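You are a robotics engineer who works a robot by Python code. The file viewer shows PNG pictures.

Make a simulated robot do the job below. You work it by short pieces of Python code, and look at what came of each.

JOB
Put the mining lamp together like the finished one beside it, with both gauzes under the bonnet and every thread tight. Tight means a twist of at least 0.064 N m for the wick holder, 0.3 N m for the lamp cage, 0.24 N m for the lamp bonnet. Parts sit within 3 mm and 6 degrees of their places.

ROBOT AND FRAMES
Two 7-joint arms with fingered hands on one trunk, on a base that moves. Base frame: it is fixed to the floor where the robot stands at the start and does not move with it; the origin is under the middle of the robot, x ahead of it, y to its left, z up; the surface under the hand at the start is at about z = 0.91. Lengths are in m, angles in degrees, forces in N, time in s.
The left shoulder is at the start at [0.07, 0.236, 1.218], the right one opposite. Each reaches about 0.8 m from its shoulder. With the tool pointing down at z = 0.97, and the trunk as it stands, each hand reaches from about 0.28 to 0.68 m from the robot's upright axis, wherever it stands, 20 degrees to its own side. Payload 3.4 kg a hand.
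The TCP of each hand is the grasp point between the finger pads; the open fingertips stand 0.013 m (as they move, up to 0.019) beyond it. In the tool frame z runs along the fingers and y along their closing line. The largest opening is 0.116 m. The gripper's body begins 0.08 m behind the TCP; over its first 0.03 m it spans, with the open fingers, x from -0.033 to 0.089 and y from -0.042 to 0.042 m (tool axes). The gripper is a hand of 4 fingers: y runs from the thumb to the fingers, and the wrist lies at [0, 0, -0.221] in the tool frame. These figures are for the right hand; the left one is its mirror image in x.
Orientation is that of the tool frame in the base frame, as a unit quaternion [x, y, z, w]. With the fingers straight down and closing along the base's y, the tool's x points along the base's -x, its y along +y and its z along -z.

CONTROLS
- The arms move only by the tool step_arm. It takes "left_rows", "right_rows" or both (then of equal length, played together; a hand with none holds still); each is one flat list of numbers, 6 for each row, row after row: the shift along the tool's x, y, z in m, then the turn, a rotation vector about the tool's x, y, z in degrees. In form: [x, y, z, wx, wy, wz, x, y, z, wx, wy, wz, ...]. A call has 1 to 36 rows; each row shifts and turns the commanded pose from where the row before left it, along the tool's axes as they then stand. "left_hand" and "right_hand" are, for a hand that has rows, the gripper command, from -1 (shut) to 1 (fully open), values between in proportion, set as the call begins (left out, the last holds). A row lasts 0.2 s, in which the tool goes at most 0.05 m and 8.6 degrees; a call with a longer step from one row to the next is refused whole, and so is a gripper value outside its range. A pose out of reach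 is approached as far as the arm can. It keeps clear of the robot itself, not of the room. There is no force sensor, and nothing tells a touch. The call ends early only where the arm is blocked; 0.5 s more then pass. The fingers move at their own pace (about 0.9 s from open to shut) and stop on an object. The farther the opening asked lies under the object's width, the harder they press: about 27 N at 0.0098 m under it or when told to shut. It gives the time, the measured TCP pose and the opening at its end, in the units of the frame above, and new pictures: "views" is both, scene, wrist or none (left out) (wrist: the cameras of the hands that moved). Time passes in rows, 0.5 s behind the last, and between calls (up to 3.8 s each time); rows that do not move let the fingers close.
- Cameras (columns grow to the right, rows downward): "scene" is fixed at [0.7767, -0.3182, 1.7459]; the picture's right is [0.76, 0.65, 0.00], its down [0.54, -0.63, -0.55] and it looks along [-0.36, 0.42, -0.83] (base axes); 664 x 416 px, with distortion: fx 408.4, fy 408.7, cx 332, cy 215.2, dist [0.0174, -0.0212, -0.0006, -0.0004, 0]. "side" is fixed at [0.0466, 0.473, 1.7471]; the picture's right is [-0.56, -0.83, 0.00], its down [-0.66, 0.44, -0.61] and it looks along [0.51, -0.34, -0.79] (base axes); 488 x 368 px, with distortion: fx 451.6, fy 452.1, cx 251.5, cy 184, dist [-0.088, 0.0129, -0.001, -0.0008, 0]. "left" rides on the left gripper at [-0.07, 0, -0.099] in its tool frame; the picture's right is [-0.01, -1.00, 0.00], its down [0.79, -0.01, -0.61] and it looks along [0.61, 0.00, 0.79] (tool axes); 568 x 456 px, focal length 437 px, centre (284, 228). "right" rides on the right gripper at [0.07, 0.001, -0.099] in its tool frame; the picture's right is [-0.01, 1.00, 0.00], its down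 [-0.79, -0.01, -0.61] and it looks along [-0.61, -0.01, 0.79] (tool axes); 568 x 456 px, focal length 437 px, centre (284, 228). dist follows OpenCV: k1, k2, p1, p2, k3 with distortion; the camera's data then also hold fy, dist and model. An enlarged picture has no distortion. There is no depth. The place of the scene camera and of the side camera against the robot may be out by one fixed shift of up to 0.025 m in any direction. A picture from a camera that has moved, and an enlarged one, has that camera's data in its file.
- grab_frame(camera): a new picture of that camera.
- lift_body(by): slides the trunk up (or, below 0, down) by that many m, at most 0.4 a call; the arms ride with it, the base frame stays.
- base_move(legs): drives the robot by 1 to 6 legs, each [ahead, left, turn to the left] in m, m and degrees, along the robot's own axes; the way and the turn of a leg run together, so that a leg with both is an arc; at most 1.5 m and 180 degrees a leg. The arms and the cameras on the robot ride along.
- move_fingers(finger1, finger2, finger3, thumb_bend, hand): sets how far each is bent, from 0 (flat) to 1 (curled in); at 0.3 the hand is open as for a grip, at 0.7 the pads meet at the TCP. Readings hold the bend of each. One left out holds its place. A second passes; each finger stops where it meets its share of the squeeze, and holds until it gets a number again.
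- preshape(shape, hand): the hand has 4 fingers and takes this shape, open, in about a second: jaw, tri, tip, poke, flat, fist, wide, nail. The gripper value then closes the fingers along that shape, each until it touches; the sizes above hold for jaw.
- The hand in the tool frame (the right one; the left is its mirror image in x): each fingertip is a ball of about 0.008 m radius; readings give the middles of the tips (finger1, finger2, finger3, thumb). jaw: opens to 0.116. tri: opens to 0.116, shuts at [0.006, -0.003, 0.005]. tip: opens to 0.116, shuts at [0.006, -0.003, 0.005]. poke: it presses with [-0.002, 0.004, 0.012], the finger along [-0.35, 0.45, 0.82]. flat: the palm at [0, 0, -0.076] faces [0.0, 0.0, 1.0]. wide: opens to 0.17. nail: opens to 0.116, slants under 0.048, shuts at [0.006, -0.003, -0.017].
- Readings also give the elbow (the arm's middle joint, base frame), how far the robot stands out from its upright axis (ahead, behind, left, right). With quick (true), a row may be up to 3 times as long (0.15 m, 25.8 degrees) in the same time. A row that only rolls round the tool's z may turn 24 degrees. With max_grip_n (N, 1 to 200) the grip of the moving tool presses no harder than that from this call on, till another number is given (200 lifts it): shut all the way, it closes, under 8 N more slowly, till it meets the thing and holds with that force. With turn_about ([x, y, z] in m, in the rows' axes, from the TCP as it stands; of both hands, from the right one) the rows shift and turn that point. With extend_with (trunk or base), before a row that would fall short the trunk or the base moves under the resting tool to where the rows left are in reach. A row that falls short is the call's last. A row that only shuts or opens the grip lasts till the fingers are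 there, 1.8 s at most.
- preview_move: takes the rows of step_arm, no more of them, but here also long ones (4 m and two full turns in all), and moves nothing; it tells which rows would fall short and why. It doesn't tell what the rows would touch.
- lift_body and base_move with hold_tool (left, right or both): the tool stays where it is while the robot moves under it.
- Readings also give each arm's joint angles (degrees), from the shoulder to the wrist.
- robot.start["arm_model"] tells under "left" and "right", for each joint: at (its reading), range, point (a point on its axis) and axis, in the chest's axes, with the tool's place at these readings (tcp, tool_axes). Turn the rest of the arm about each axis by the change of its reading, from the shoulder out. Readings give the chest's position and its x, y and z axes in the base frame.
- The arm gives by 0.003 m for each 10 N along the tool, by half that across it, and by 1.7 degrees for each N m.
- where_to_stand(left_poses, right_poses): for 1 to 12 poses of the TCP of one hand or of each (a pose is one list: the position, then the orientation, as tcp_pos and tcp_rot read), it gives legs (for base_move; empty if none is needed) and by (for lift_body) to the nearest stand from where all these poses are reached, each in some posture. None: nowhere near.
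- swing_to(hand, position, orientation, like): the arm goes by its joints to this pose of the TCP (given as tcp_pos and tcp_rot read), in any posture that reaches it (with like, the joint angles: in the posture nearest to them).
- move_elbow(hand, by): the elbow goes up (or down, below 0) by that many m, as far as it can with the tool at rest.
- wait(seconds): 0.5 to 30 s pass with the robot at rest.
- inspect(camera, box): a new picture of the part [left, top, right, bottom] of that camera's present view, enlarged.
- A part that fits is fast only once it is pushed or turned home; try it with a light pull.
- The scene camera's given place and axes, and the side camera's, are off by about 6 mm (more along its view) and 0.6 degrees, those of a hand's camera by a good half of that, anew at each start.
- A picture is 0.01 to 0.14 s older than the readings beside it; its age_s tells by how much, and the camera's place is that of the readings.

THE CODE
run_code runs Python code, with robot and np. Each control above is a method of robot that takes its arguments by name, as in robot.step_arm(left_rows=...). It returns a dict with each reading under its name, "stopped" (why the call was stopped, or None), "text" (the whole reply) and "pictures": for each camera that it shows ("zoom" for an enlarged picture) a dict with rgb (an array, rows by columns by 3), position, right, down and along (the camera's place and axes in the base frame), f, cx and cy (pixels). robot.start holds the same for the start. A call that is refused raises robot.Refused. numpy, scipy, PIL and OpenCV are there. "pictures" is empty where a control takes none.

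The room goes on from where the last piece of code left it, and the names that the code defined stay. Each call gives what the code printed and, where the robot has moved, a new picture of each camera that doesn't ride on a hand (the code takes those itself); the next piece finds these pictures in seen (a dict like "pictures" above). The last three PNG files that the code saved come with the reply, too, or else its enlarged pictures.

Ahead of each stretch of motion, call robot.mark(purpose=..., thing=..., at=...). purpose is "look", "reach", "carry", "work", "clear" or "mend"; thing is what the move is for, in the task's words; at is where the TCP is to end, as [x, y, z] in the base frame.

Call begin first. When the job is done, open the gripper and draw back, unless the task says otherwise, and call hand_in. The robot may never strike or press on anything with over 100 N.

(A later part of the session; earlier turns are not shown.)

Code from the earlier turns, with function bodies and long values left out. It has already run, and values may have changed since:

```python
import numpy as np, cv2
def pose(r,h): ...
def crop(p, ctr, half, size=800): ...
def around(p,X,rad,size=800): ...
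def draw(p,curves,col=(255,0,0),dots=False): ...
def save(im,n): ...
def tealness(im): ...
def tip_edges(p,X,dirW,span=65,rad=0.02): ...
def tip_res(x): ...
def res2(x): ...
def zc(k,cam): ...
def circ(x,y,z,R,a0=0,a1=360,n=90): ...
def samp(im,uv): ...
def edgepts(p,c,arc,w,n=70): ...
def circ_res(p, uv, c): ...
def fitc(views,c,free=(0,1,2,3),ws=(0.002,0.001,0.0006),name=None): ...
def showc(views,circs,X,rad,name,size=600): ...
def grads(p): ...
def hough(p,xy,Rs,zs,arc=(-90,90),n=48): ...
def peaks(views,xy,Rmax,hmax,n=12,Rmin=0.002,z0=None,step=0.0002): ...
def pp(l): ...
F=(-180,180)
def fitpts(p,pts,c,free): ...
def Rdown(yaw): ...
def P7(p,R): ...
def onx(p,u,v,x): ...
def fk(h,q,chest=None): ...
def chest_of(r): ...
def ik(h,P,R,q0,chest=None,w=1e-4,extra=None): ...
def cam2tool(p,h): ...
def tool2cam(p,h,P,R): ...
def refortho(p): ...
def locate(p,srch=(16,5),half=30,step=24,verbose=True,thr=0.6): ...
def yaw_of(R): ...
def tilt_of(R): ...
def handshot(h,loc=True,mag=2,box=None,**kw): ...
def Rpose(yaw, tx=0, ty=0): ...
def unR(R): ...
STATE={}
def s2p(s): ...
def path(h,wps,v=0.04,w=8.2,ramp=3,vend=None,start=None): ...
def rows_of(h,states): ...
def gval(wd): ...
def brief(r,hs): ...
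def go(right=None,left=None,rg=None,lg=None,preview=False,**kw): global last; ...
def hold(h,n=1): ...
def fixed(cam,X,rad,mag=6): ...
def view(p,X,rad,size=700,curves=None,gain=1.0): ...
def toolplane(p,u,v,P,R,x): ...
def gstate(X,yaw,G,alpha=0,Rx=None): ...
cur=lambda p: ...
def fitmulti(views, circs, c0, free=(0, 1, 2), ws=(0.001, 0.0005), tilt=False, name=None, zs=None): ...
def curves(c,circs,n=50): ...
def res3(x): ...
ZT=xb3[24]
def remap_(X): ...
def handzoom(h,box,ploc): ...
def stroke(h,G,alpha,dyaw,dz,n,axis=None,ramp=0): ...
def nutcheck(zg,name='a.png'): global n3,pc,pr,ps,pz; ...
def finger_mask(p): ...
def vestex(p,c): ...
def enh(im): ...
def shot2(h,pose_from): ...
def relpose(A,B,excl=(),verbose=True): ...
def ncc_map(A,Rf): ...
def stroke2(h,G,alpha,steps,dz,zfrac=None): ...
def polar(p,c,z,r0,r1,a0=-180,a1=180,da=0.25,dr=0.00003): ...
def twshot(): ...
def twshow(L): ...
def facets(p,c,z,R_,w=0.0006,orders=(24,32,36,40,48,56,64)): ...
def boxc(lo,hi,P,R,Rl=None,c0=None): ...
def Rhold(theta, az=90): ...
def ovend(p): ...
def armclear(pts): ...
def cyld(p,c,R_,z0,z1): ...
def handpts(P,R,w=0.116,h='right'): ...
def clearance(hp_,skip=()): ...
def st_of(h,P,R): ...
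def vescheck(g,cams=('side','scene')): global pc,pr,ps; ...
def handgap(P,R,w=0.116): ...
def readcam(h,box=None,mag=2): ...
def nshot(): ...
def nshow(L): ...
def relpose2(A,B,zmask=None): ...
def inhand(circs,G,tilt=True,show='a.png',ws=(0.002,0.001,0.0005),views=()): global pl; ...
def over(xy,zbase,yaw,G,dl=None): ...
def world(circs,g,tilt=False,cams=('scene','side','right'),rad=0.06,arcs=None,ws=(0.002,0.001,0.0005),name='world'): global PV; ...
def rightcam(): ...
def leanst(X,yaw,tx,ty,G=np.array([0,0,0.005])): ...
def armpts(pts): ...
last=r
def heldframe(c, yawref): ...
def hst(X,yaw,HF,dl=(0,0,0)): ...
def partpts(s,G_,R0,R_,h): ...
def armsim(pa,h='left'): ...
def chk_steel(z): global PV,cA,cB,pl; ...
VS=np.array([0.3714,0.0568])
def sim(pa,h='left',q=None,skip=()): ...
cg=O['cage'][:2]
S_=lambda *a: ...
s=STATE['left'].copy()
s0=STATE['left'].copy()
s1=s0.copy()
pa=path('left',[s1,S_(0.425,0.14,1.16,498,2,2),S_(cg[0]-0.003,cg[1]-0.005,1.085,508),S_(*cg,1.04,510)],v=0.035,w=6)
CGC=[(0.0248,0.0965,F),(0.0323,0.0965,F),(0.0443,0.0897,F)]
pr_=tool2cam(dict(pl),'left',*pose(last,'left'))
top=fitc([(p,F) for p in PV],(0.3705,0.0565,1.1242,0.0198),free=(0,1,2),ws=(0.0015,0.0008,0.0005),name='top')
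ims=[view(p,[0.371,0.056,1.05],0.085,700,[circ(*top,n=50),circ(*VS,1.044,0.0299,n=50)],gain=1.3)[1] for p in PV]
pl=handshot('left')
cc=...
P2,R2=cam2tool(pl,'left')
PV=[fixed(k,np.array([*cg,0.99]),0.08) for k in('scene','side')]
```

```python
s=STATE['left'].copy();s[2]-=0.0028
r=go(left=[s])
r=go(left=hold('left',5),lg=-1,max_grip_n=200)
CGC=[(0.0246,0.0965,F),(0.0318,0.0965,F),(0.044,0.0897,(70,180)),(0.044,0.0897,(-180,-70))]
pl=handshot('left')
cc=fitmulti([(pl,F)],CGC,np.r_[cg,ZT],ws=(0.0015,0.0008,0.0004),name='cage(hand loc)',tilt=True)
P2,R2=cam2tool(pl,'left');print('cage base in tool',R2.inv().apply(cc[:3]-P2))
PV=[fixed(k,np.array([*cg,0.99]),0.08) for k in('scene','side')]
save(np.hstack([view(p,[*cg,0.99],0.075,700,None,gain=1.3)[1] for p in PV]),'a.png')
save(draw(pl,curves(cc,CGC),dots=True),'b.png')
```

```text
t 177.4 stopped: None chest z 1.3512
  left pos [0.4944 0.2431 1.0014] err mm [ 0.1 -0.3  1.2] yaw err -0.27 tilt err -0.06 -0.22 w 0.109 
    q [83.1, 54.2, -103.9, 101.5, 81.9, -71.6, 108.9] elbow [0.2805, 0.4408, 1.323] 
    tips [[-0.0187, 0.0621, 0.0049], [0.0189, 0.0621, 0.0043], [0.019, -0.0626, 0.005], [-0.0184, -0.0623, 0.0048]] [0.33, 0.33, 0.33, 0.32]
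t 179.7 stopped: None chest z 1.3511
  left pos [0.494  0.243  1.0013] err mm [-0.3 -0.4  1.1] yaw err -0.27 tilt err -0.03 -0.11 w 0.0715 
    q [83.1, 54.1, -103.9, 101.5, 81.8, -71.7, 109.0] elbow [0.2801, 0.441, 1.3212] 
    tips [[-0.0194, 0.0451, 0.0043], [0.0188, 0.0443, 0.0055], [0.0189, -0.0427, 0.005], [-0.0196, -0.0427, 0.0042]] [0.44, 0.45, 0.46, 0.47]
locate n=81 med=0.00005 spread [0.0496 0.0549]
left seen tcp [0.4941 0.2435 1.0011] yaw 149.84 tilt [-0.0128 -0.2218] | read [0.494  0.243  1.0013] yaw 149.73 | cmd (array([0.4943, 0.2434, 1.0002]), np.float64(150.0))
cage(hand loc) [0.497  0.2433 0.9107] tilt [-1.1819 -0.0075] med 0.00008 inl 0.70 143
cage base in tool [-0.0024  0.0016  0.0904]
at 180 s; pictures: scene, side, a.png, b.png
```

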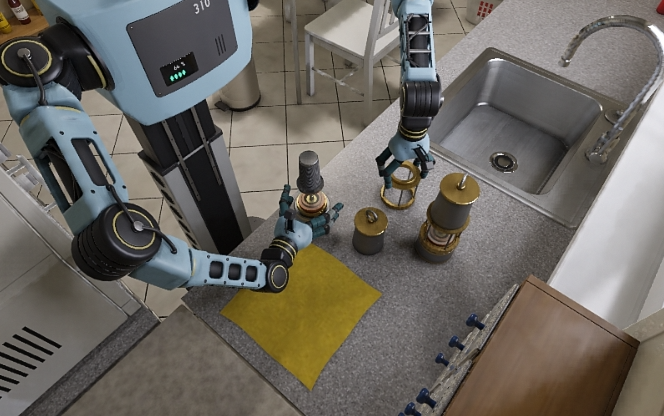

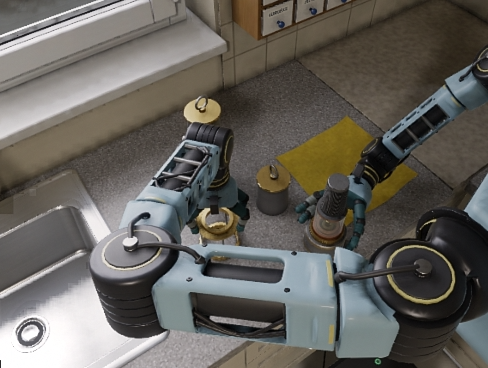

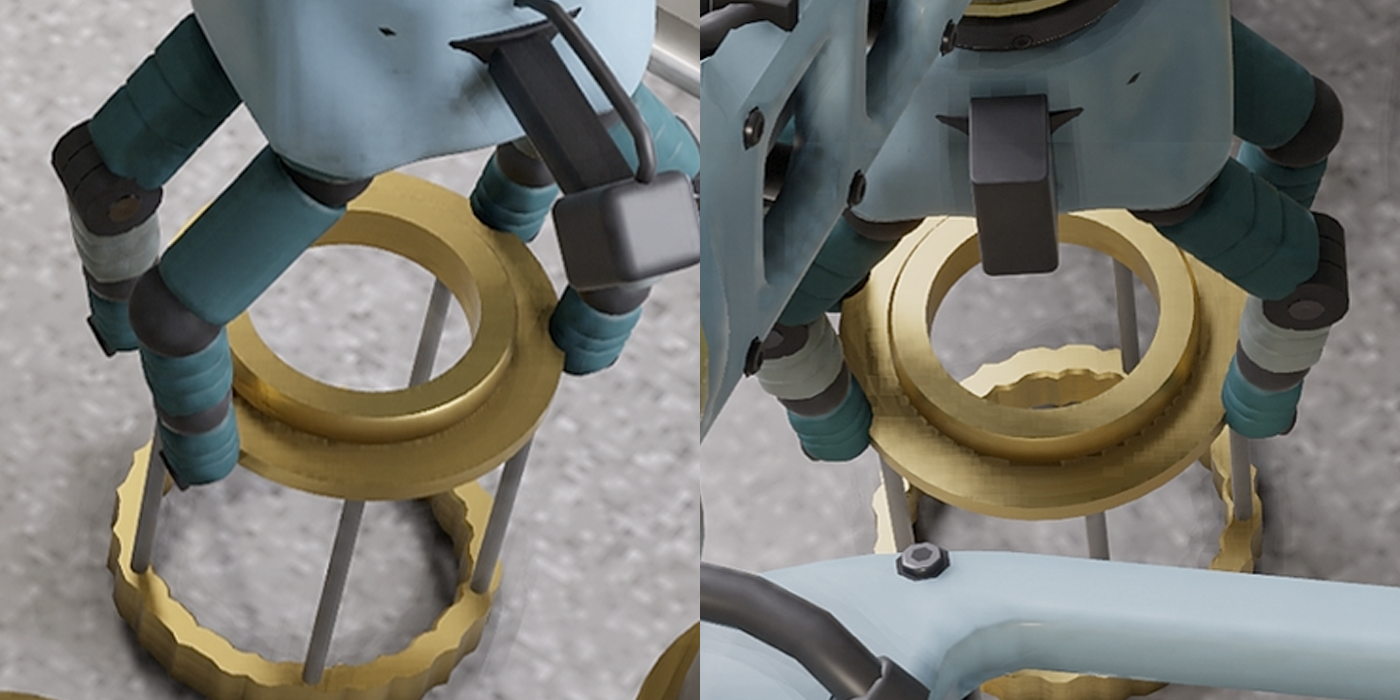

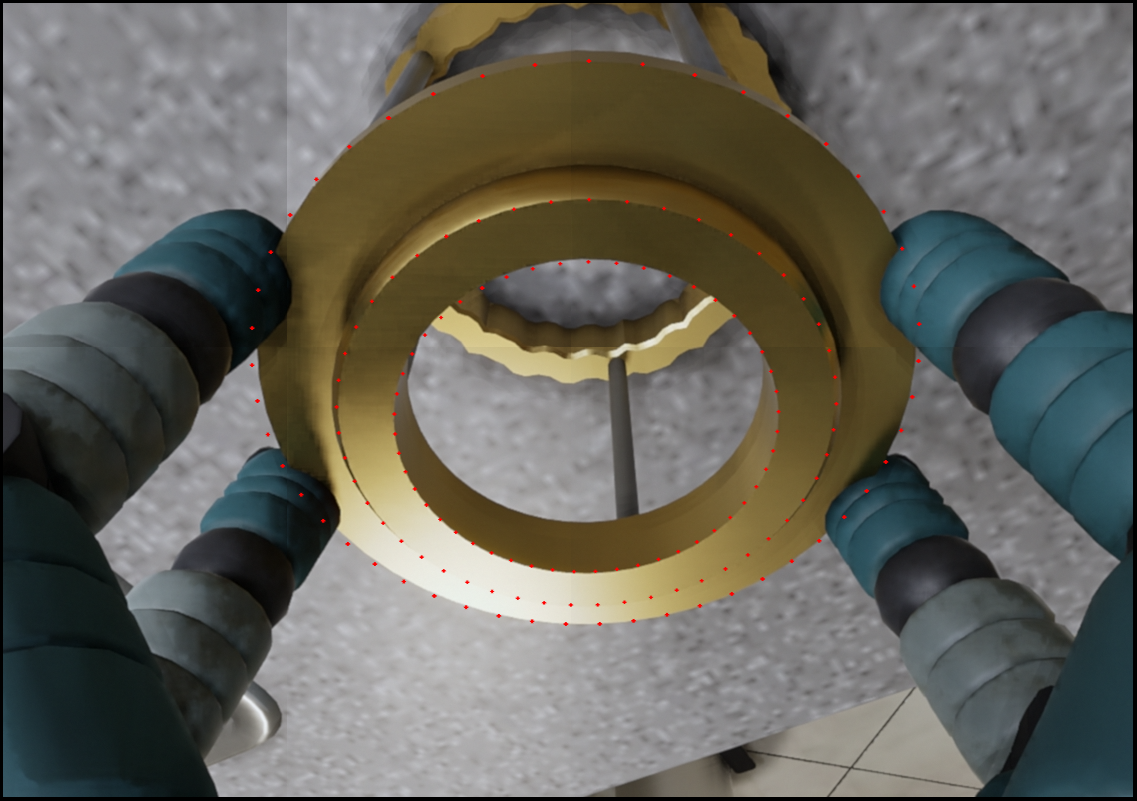

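```python
cage0=pl
c0=np.array([0.4944,0.2433,ZT])
c0=fitmulti([(pl,F)],[(0.0246,0.0965,F)],c0,free=(0,1),ws=(0.001,0.0005),name='hole')
pp(peaks([(pl,F)],c0[:2],0.047,0.1,n=10,Rmin=0.02,z0=ZT+0.0))
pp(peaks([(p,F) for p in PV],c0[:2],0.047,0.1,n=14,Rmin=0.02,z0=ZT+0.0))
robot.mark(purpose='carry',thing='lamp cage',at=[float(VS[0]),float(VS[1]),1.06])
s=STATE['left'].copy();s[2]+=0.035
r=go(left=path('left',[s],v=0.012))
pl=readcam('left')
save(np.hstack([cv2.resize(cage0['rgb'],None,fx=0.8,fy=0.8),cv2.resize(pl['rgb'],None,fx=0.8,fy=0.8)]),'a.png')
```

```text
hole [0.4944 0.2434 0.9098] tilt [0. 0.] med 0.00013 inl 0.61 69
R24.8 h96.4 (0.78)  R44.0 h89.0 (0.58)  R25.0 h84.8 (0.51)  R21.8 h89.0 (0.42)  R26.6 h82.8 (0.42)  R32.8 h99.4 (0.36)  R29.8 h79.2 (0.35)  R32.8 h88.0 (0.35)  R33.4 h94.0 (0.35)  R35.6 h96.8 (0.35)
R24.8 h96.6 (0.73)  R31.8 h96.6 (0.50)  R25.2 h84.6 (0.50)  R32.4 h98.0 (0.49)  R26.4 h82.6 (0.49)  R44.4 h85.2 (0.43)  R33.4 h92.8 (0.41)  R33.6 h94.6 (0.41)  R24.2 h87.0 (0.40)  R43.2 h83.0 (0.40)  R20.4 h90.2 (0.39)  R31.4 h88.8 (0.38)  R35.0 h85.2 (0.36)  R44.4 h2.0 (0.35)
t 181.1 stopped: None chest z 1.3511
  left pos [0.4948 0.242  1.0347] err mm [ 0.5 -1.4 -0.5] yaw err -0.27 tilt err -0.06 -0.22 w 0.0715 
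    q [86.0, 55.8, -101.4, 104.1, 84.1, -76.0, 109.0] elbow [0.2774, 0.4458, 1.3335] 
    tips [[-0.0194, 0.0451, 0.0043], [0.0188, 0.0443, 0.0055], [0.0189, -0.0427, 0.005], [-0.0196, -0.0427, 0.0042]] [0.44, 0.45, 0.46, 0.47]
at 181 s; pictures: scene, side, a.png
```

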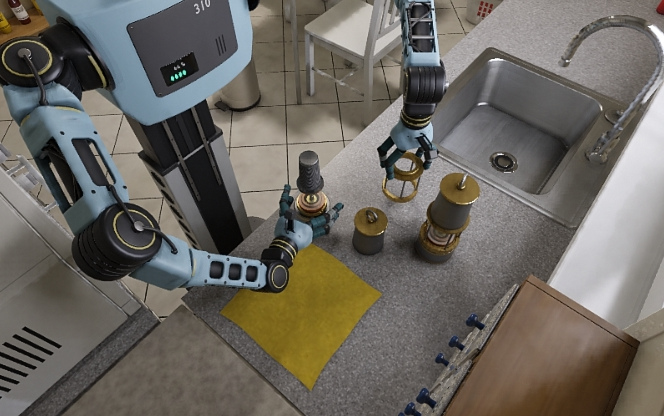

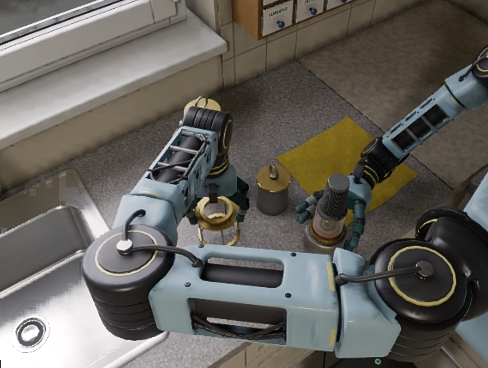

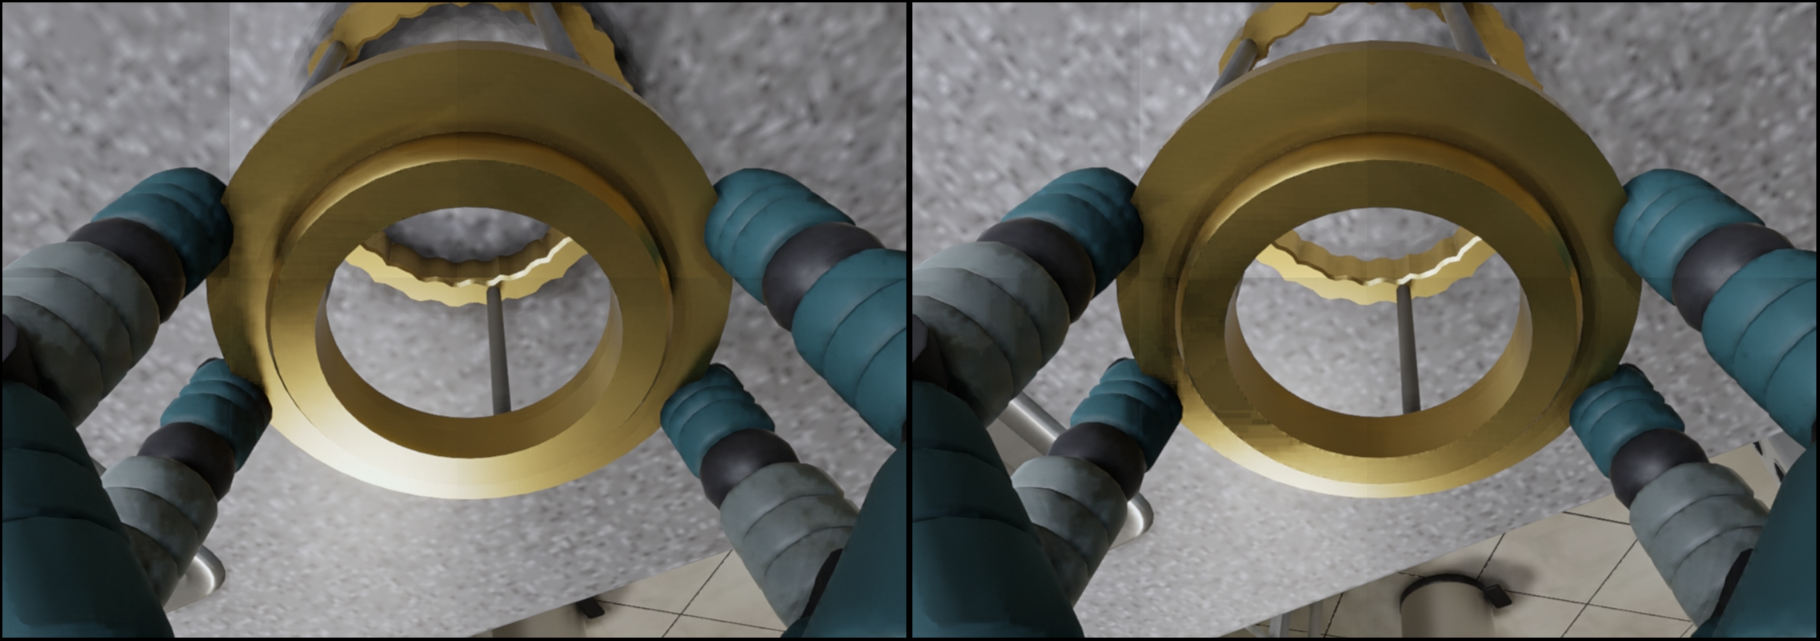

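```python
P2,R2=cam2tool(cage0,'left');GC=R2.inv().apply(c0[:3]-P2);print(GC)
dL=np.array([0.,-0.0005,0.0005])
sT=over(VS,1.134,519,GC)
pa=path('left',[S_(0.485,0.228,1.14,512),S_(0.437,0.155,1.228,515),S_(0.385,0.077,1.236,518),sT],v=0.035,w=6)
print(len(pa),[clearance(partpts(s,GC,None,0.045,0),skip=('cage',))[:2] for s in pa])
r=go(left=pa)
CGW=[(0.0248,0.0965,F),(0.0318,0.0965,F),(0.0443,0.0895,(70,180)),(0.0443,0.0895,(-180,-70)),(0.0443,0.085,(-60,60))]
P,R=pose(last,'left');g=P+R.apply(GC);print('base by reading',g)
PV=[fixed(k,g+[0,0,0.03],0.10) for k in('scene','side')]
cA=fitmulti([(p,F) for p in PV],CGW,g,ws=(0.002,0.001,0.0005),name='fixed')
LR=[(0.0445,0.0,F),(0.0355,0.014,F)]
ims=[view(p,g+[0,0,0.03],0.09,800,curves(cA,CGW+LR),gain=1.3)[1] for p in PV]
save(np.hstack(ims),'a.png')
pl=readcam('left');save(draw(pl,curves(np.r_[g,0,0],CGW)+[circ(*top,n=40)],dots=True),'b.png')
```

```text
[-0.0002  0.0004  0.0912]
13 [(np.float64(0.074), 'bonnet'), (np.float64(0.072), 'bonnet'), (np.float64(0.069), 'bonnet'), (np.float64(0.073), 'bonnet'), (np.float64(0.081), 'bonring'), (np.float64(0.085), 'bonring'), (np.float64(0.082), 'g1'), (np.float64(0.055), 'g1'), (np.float64(0.027), 'g1'), (np.float64(0.017), 'g1'), (np.float64(0.019), 'g1'), (np.float64(0.016), 'g1'), (np.float64(0.019), 'g1')]
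t 184.3 stopped: None chest z 1.3491
  left pos [0.3713 0.0544 1.2253] err mm [ 0.2 -2.6  0.6] yaw err -0.20 tilt err -0.20 0.15 w 0.0713 
    q [108.2, 32.3, -88.1, 120.5, 109.2, -92.2, 157.5] elbow [0.3382, 0.3598, 1.4268] 
    tips [[-0.0194, 0.0451, 0.0043], [0.0199, 0.0434, 0.0044], [0.0189, -0.0427, 0.005], [-0.0196, -0.0427, 0.0042]] [0.44, 0.45, 0.46, 0.47]
base by reading [0.3713 0.055  1.1341]
fixed [0.3724 0.0563 1.1341] tilt [0. 0.] med 0.00014 inl 0.63 335
at 184 s; pictures: scene, side, a.png, b.png
```

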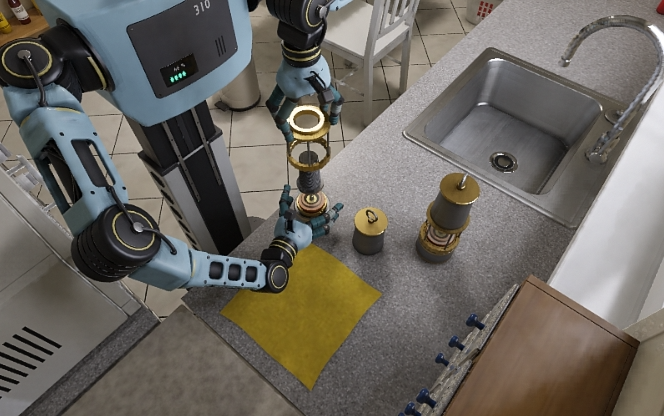

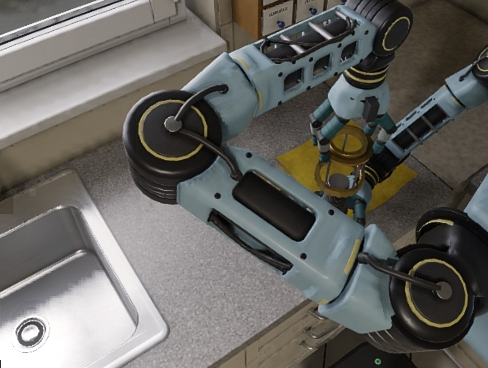

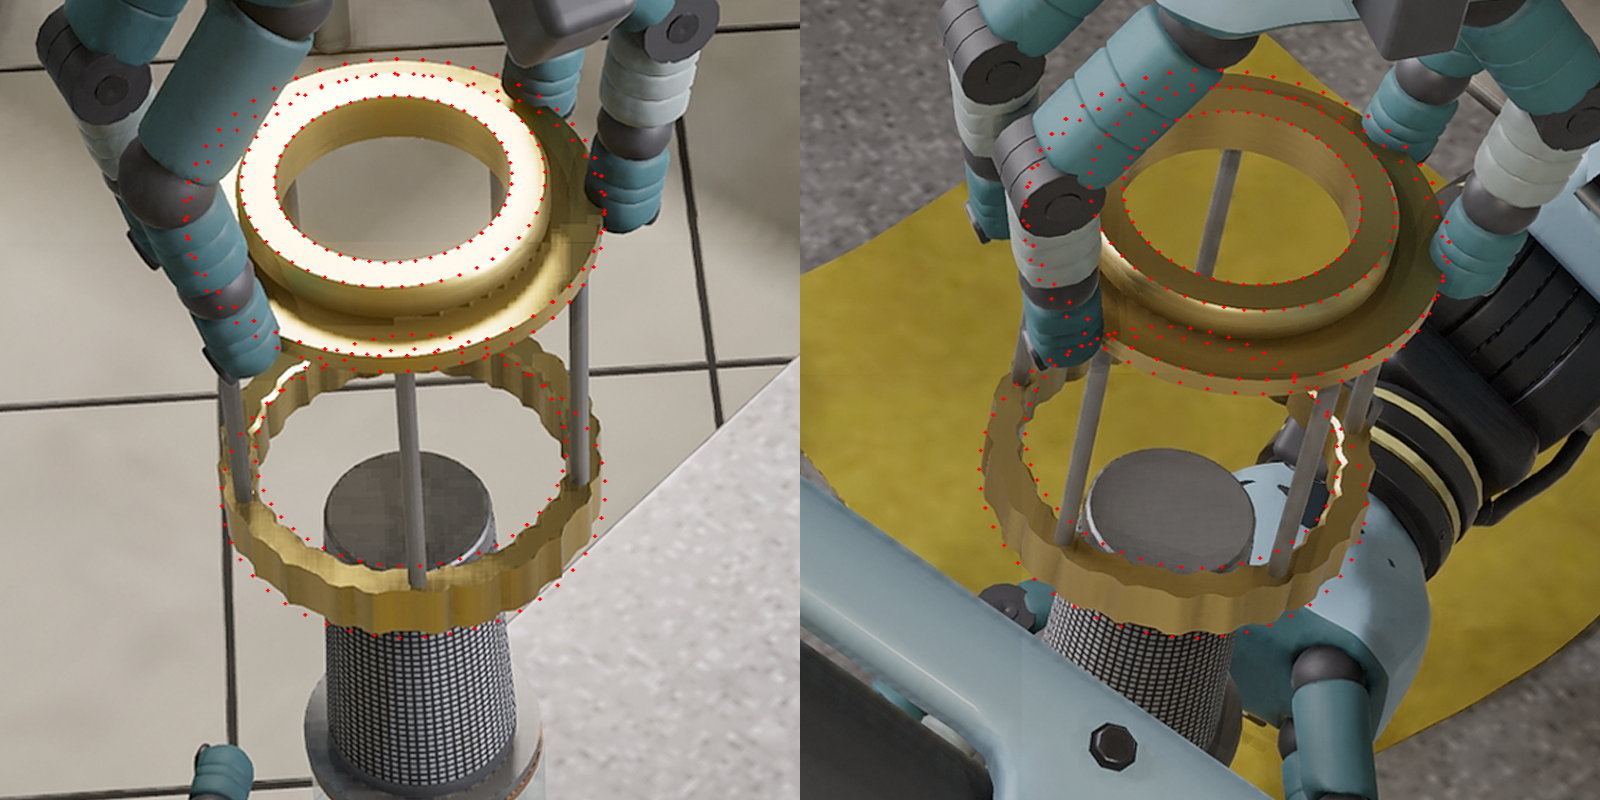

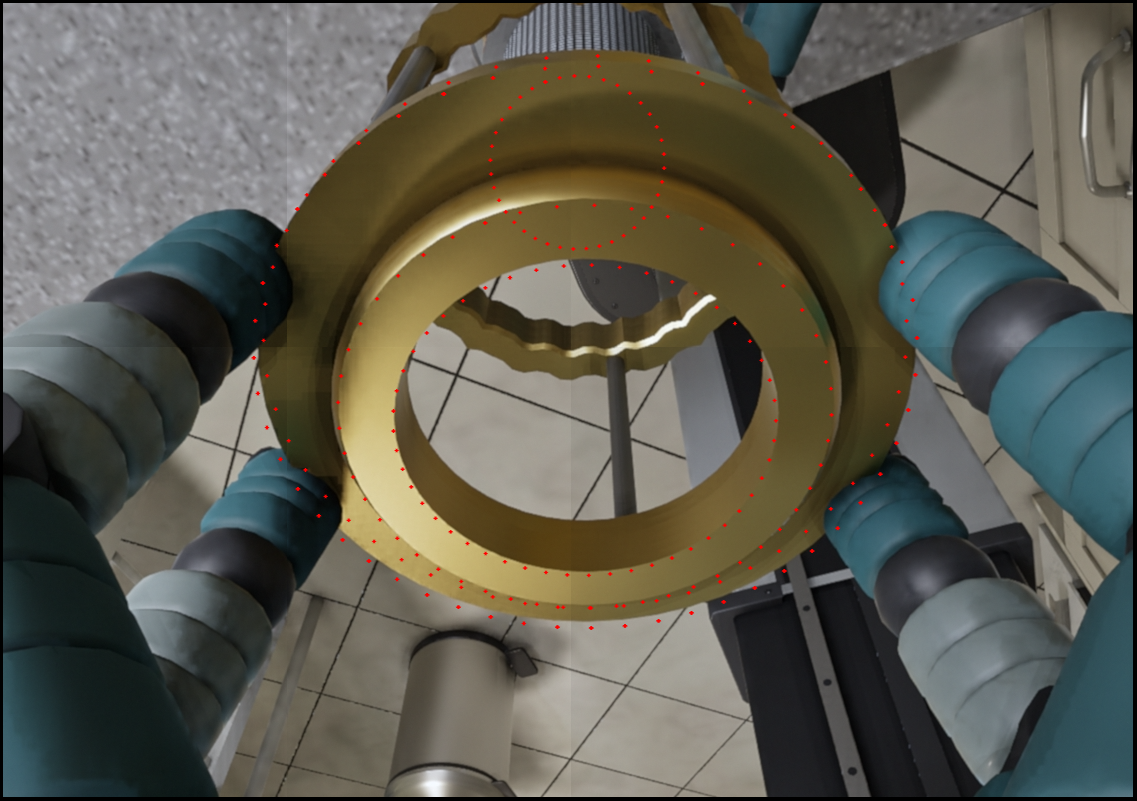

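```python
pr0=rightcam()
robot.mark(purpose='reach',thing='lamp vessel (hold it still)',at=[0.3719,0.0568,0.9646])
r=robot.move_fingers(finger2=0.7,finger3=0.7,hand='right');last=r
print(r['right_fingertips'],r['right_bend'],r['right_tcp_pos'],r['right_tcp_rot'])
robot.mark(purpose='carry',thing='lamp cage',at=[float(VS[0]),float(VS[1]),1.06])
dL=np.array([0.0003,0.0,0.0008])
r=go(left=path('left',[over(VS,1.052,519,GC)],v=0.02))
def chk_cage(z=None,rad=0.09,dz=0.03,extra=[]):
    global PV,cA,pl
    P,R=pose(last,'left');g=P+R.apply(GC);print('base by reading',g)
    if z: g=np.r_[VS,z]
    PV=[fixed(k,g+[0,0,dz],rad+0.01) for k in('scene','side')]
    cA=fitmulti([(p,F) for p in PV],CGW,g,ws=(0.002,0.001,0.0005),name='cage fixed')
    ims=[view(p,g+[0,0,dz],rad,800,curves(cA,CGW+LR)+extra,gain=1.3)[1] for p in PV]
    save(np.hstack(ims),'a.png')
chk_cage()
top=fitc([(p,F) for p in PV],top,free=(0,1,2),ws=(0.0015,0.0008,0.0005),name='top')
pr=rightcam();save(np.hstack([cv2.resize(pr0['rgb'],None,fx=0.8,fy=0.8),cv2.resize(pr['rgb'],None,fx=0.8,fy=0.8)]),'b.png')
```

```text
[[0.0198, 0.0663, 0.004], [-0.0187, 0.0482, 0.0066], [-0.0191, -0.0476, 0.0066], [0.0191, -0.0652, 0.0054]] [0.29, 0.43, 0.42, 0.29] [0.3719, 0.0551, 0.9644] [0.443, 0.611, 0.384, -0.531]
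t 188.7 stopped: None chest z 1.3457
  left pos [0.3701 0.0562 1.144 ] err mm [-0.7 -0.3  1.6] yaw err -0.20 tilt err -0.23 0.04 w 0.0709 
    q [101.8, 32.3, -96.8, 123.9, 98.1, -84.1, 159.4] elbow [0.341, 0.3578, 1.3966] 
    tips [[-0.0194, 0.0451, 0.0043], [0.0199, 0.0434, 0.0044], [0.0189, -0.0427, 0.005], [-0.0199, -0.0426, 0.0036]] [0.44, 0.45, 0.46, 0.47]
base by reading [0.3701 0.0566 1.0528]
cage fixed [0.3718 0.0557 1.0523] tilt [0. 0.] med 0.00015 inl 0.63 325
top [0.3703 0.0562 1.124  0.0198] h=0.2142 med 0.00011 [55, 54]
at 189 s; pictures: scene, side, a.png, b.png
```

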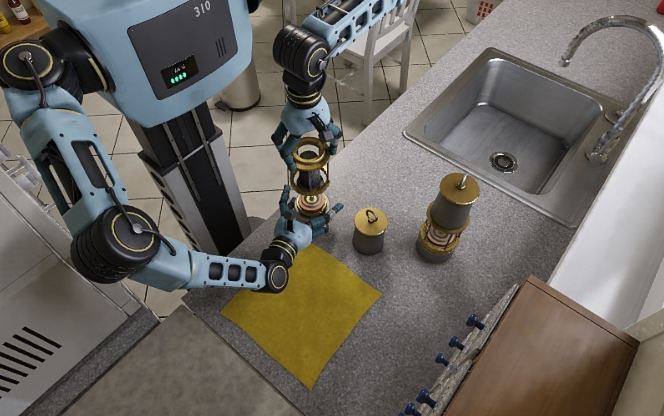

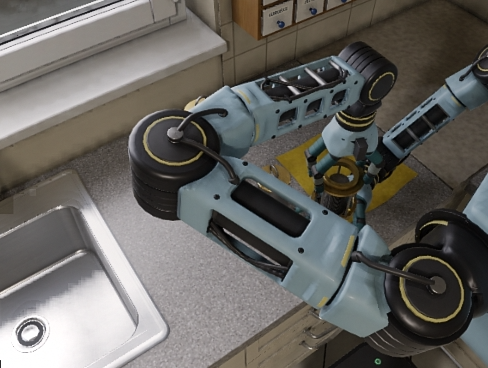

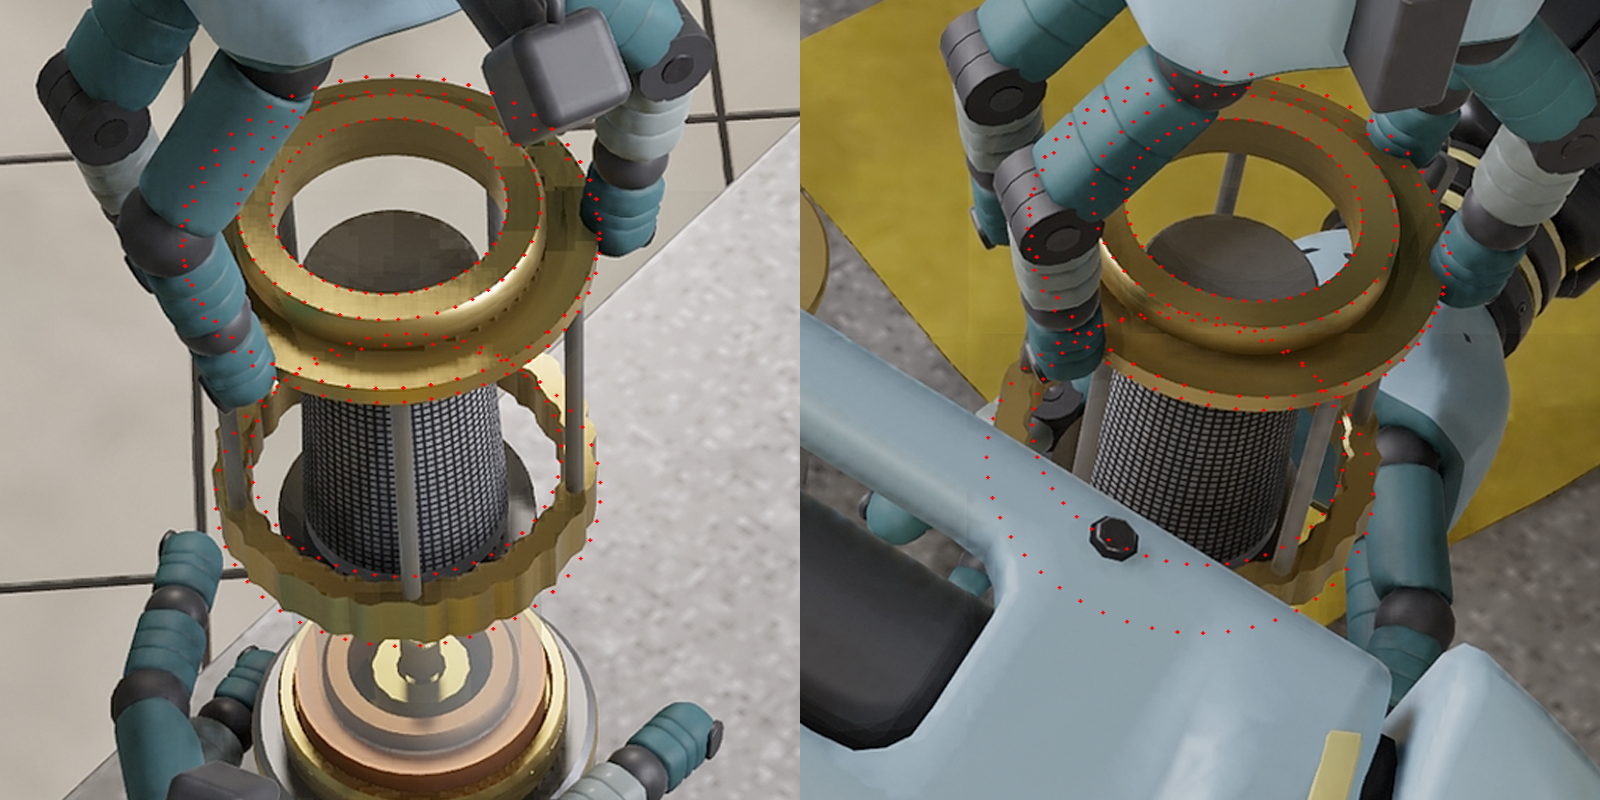

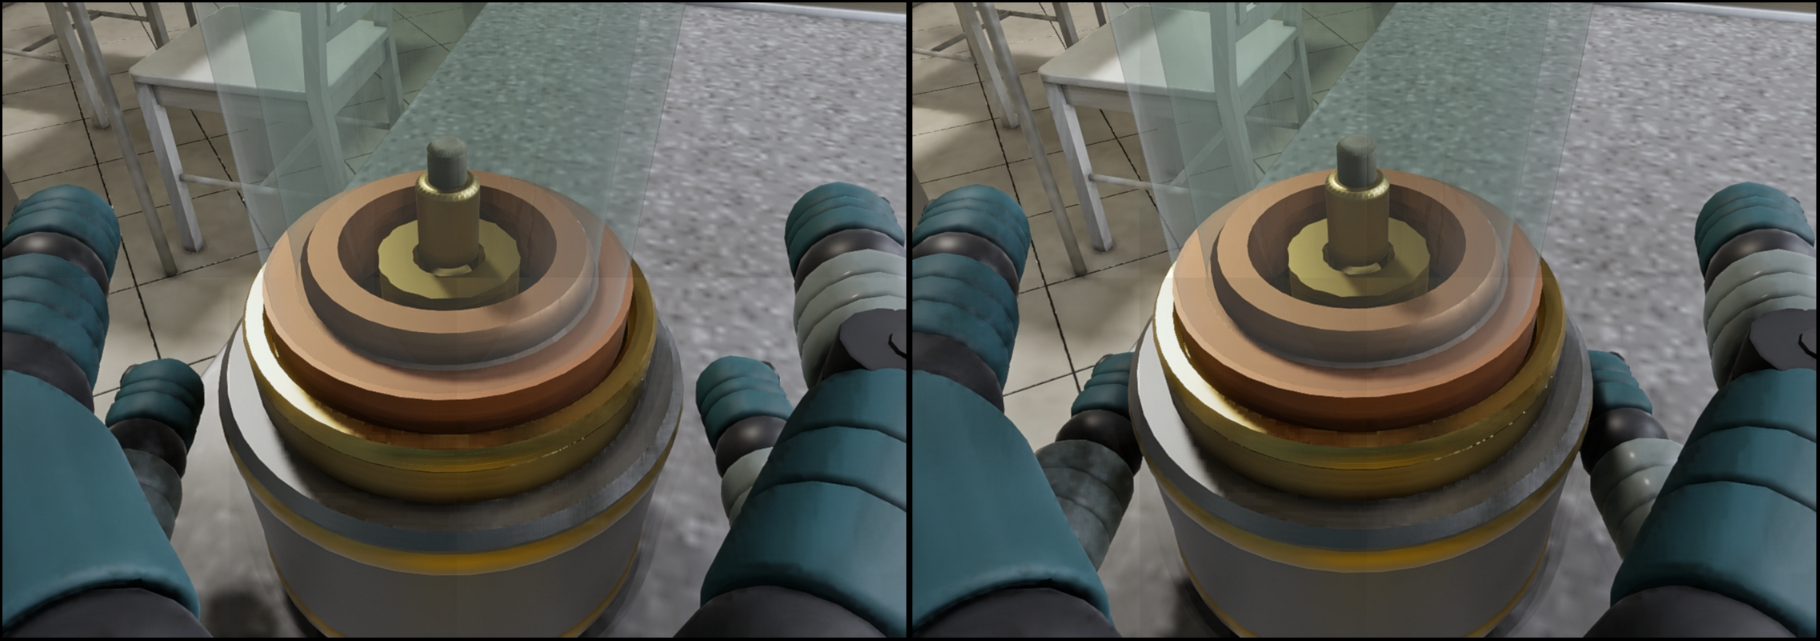

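```python
dL=np.array([0.0008,-0.0006,0.001])
r=go(left=path('left',[over(VS,0.9795,519,GC)],v=0.014))
chk_cage()
top=fitc([(p,F) for p in PV],top,free=(0,1,2),ws=(0.0015,0.0008,0.0005),name='top')
pr=rightcam();save(draw(pr,curves(cA,LR)+[circ(*VS,0.9738,0.0323,n=50)],dots=True),'b.png')
```

```text
t 191.0 stopped: None chest z 1.3445
  left pos [0.3704 0.0571 1.0699] err mm [0.1 0.  0.2] yaw err -0.20 tilt err -0.20 0.15 w 0.0713 
    q [95.3, 31.1, -104.9, 123.3, 87.2, -77.4, 160.6] elbow [0.3498, 0.3532, 1.3632] 
    tips [[-0.0194, 0.0451, 0.0043], [0.0199, 0.0434, 0.0044], [0.0189, -0.0427, 0.005], [-0.0199, -0.0426, 0.0036]] [0.44, 0.45, 0.46, 0.47]
base by reading [0.3704 0.0577 0.9787]
cage fixed [0.3718 0.0574 0.9795] tilt [0. 0.] med 0.00016 inl 0.54 262
top [0.3701 0.0559 1.1263 0.0198] h=0.2164 med 0.00024 [35, 27]
at 191 s; pictures: scene, side, a.png, b.png
```

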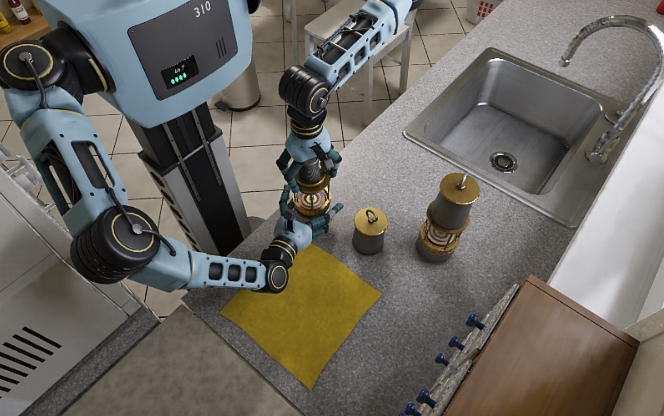

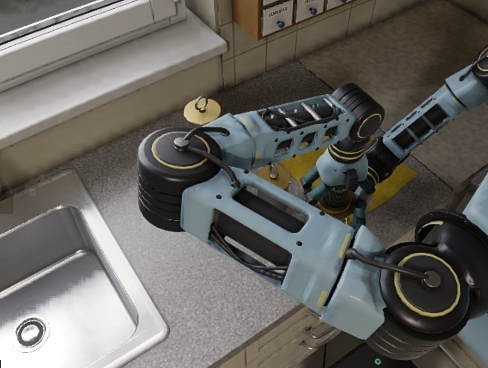

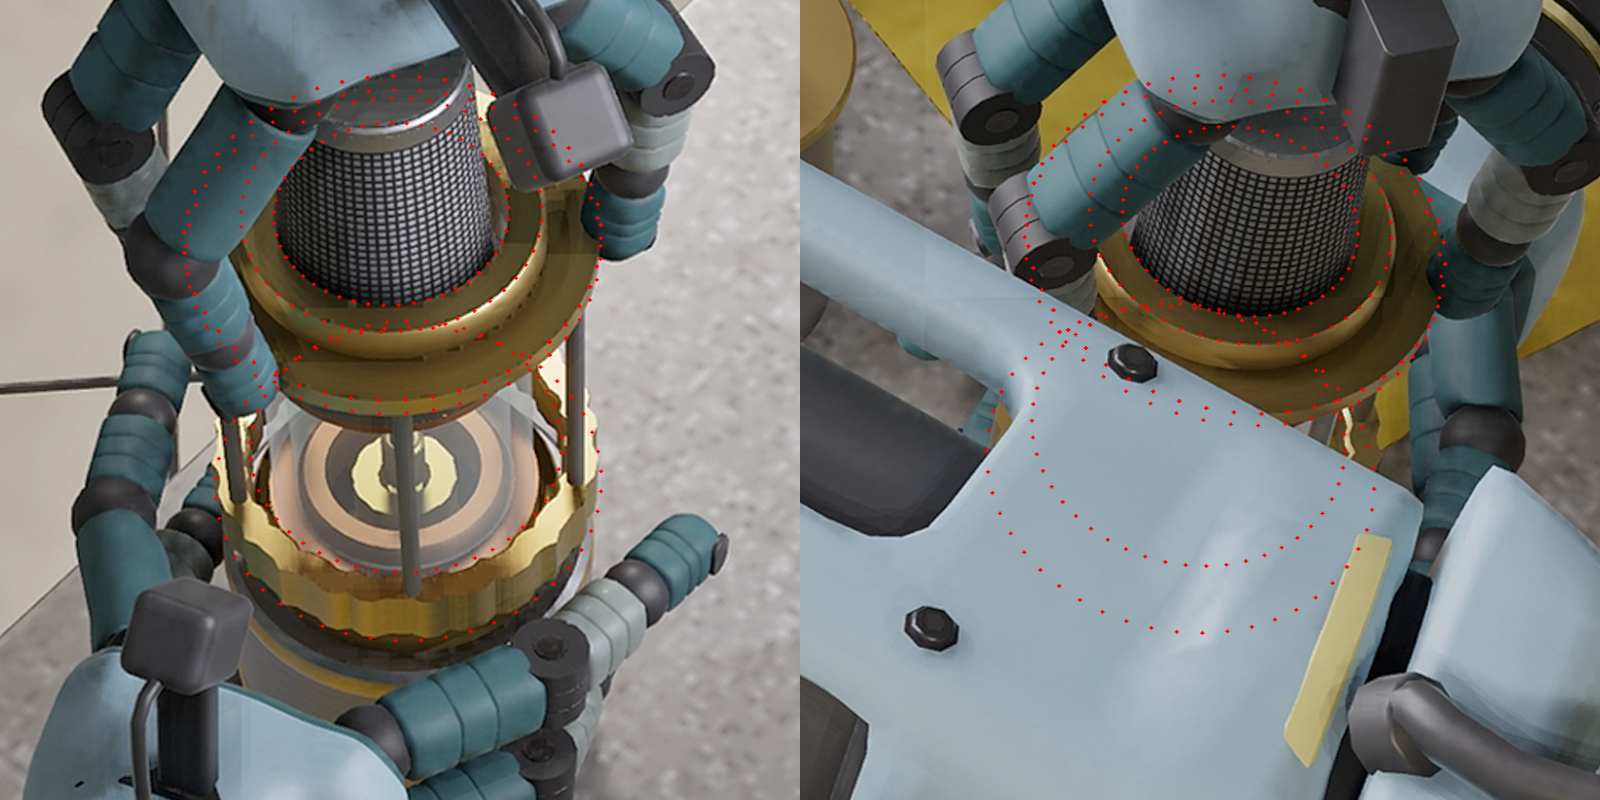

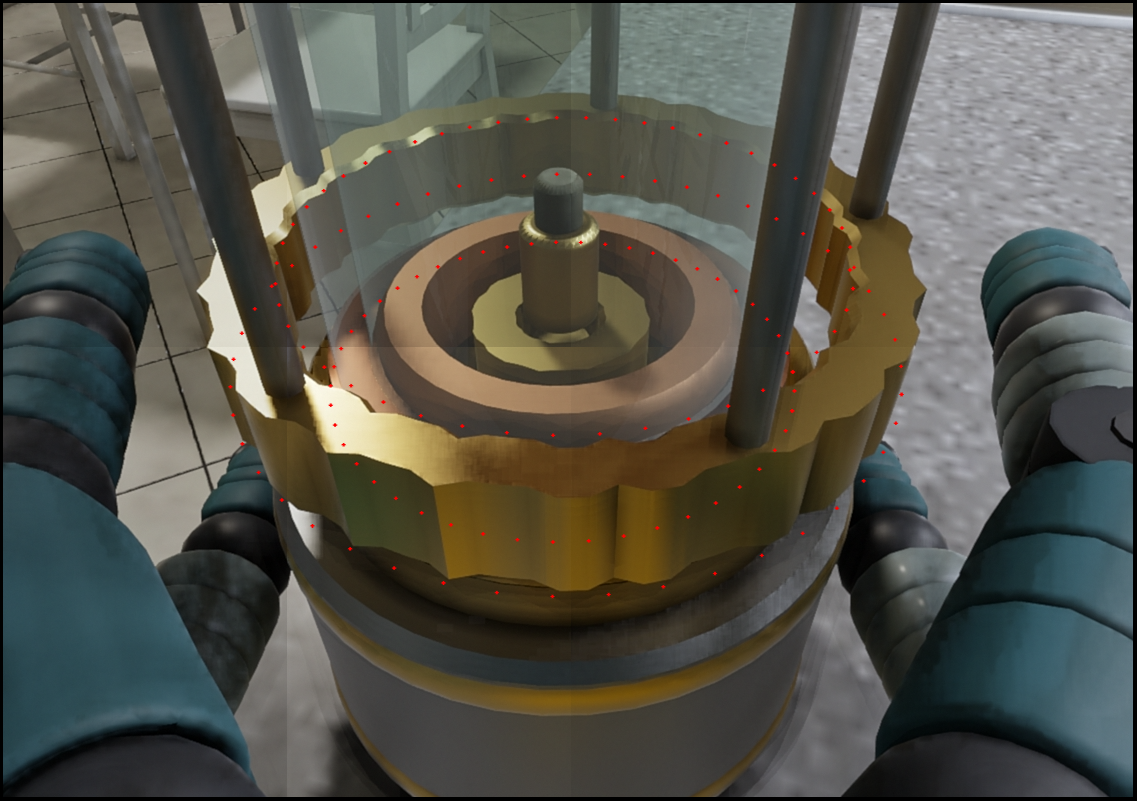

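```python
dL=np.array([0.0012,0.0,0.0005])
r=go(left=path('left',[over(VS,0.9690,519,GC)],v=0.004))
chk_cage()
pr=rightcam();save(draw(pr,curves(cA,LR)+[circ(*VS,0.9738,0.0323,n=50)],dots=True),'b.png')
print(r['right_tcp_pos'],r['right_fingertips'])
```

```text
t 192.6 stopped: None chest z 1.3445
  left pos [0.3701 0.0552 1.0601] err mm [ 0.2 -1.3  0.4] yaw err -0.20 tilt err -0.20 0.15 w 0.0712 
    q [94.2, 30.5, -105.9, 122.7, 85.6, -76.6, 161.0] elbow [0.3485, 0.348, 1.3594] 
    tips [[-0.0194, 0.0451, 0.0043], [0.0199, 0.0434, 0.0044], [0.0189, -0.0427, 0.005], [-0.0199, -0.0426, 0.0036]] [0.44, 0.45, 0.46, 0.47]
base by reading [0.3701 0.0558 0.9689]
cage fixed [0.3713 0.0561 0.9689] tilt [0. 0.] med 0.00019 inl 0.53 264
[0.3719, 0.0552, 0.9644] [[0.0198, 0.0663, 0.004], [-0.0187, 0.0482, 0.0066], [-0.0191, -0.0476, 0.0066], [0.0191, -0.0652, 0.0054]]
at 193 s; pictures: scene, side, a.png, b.png
```

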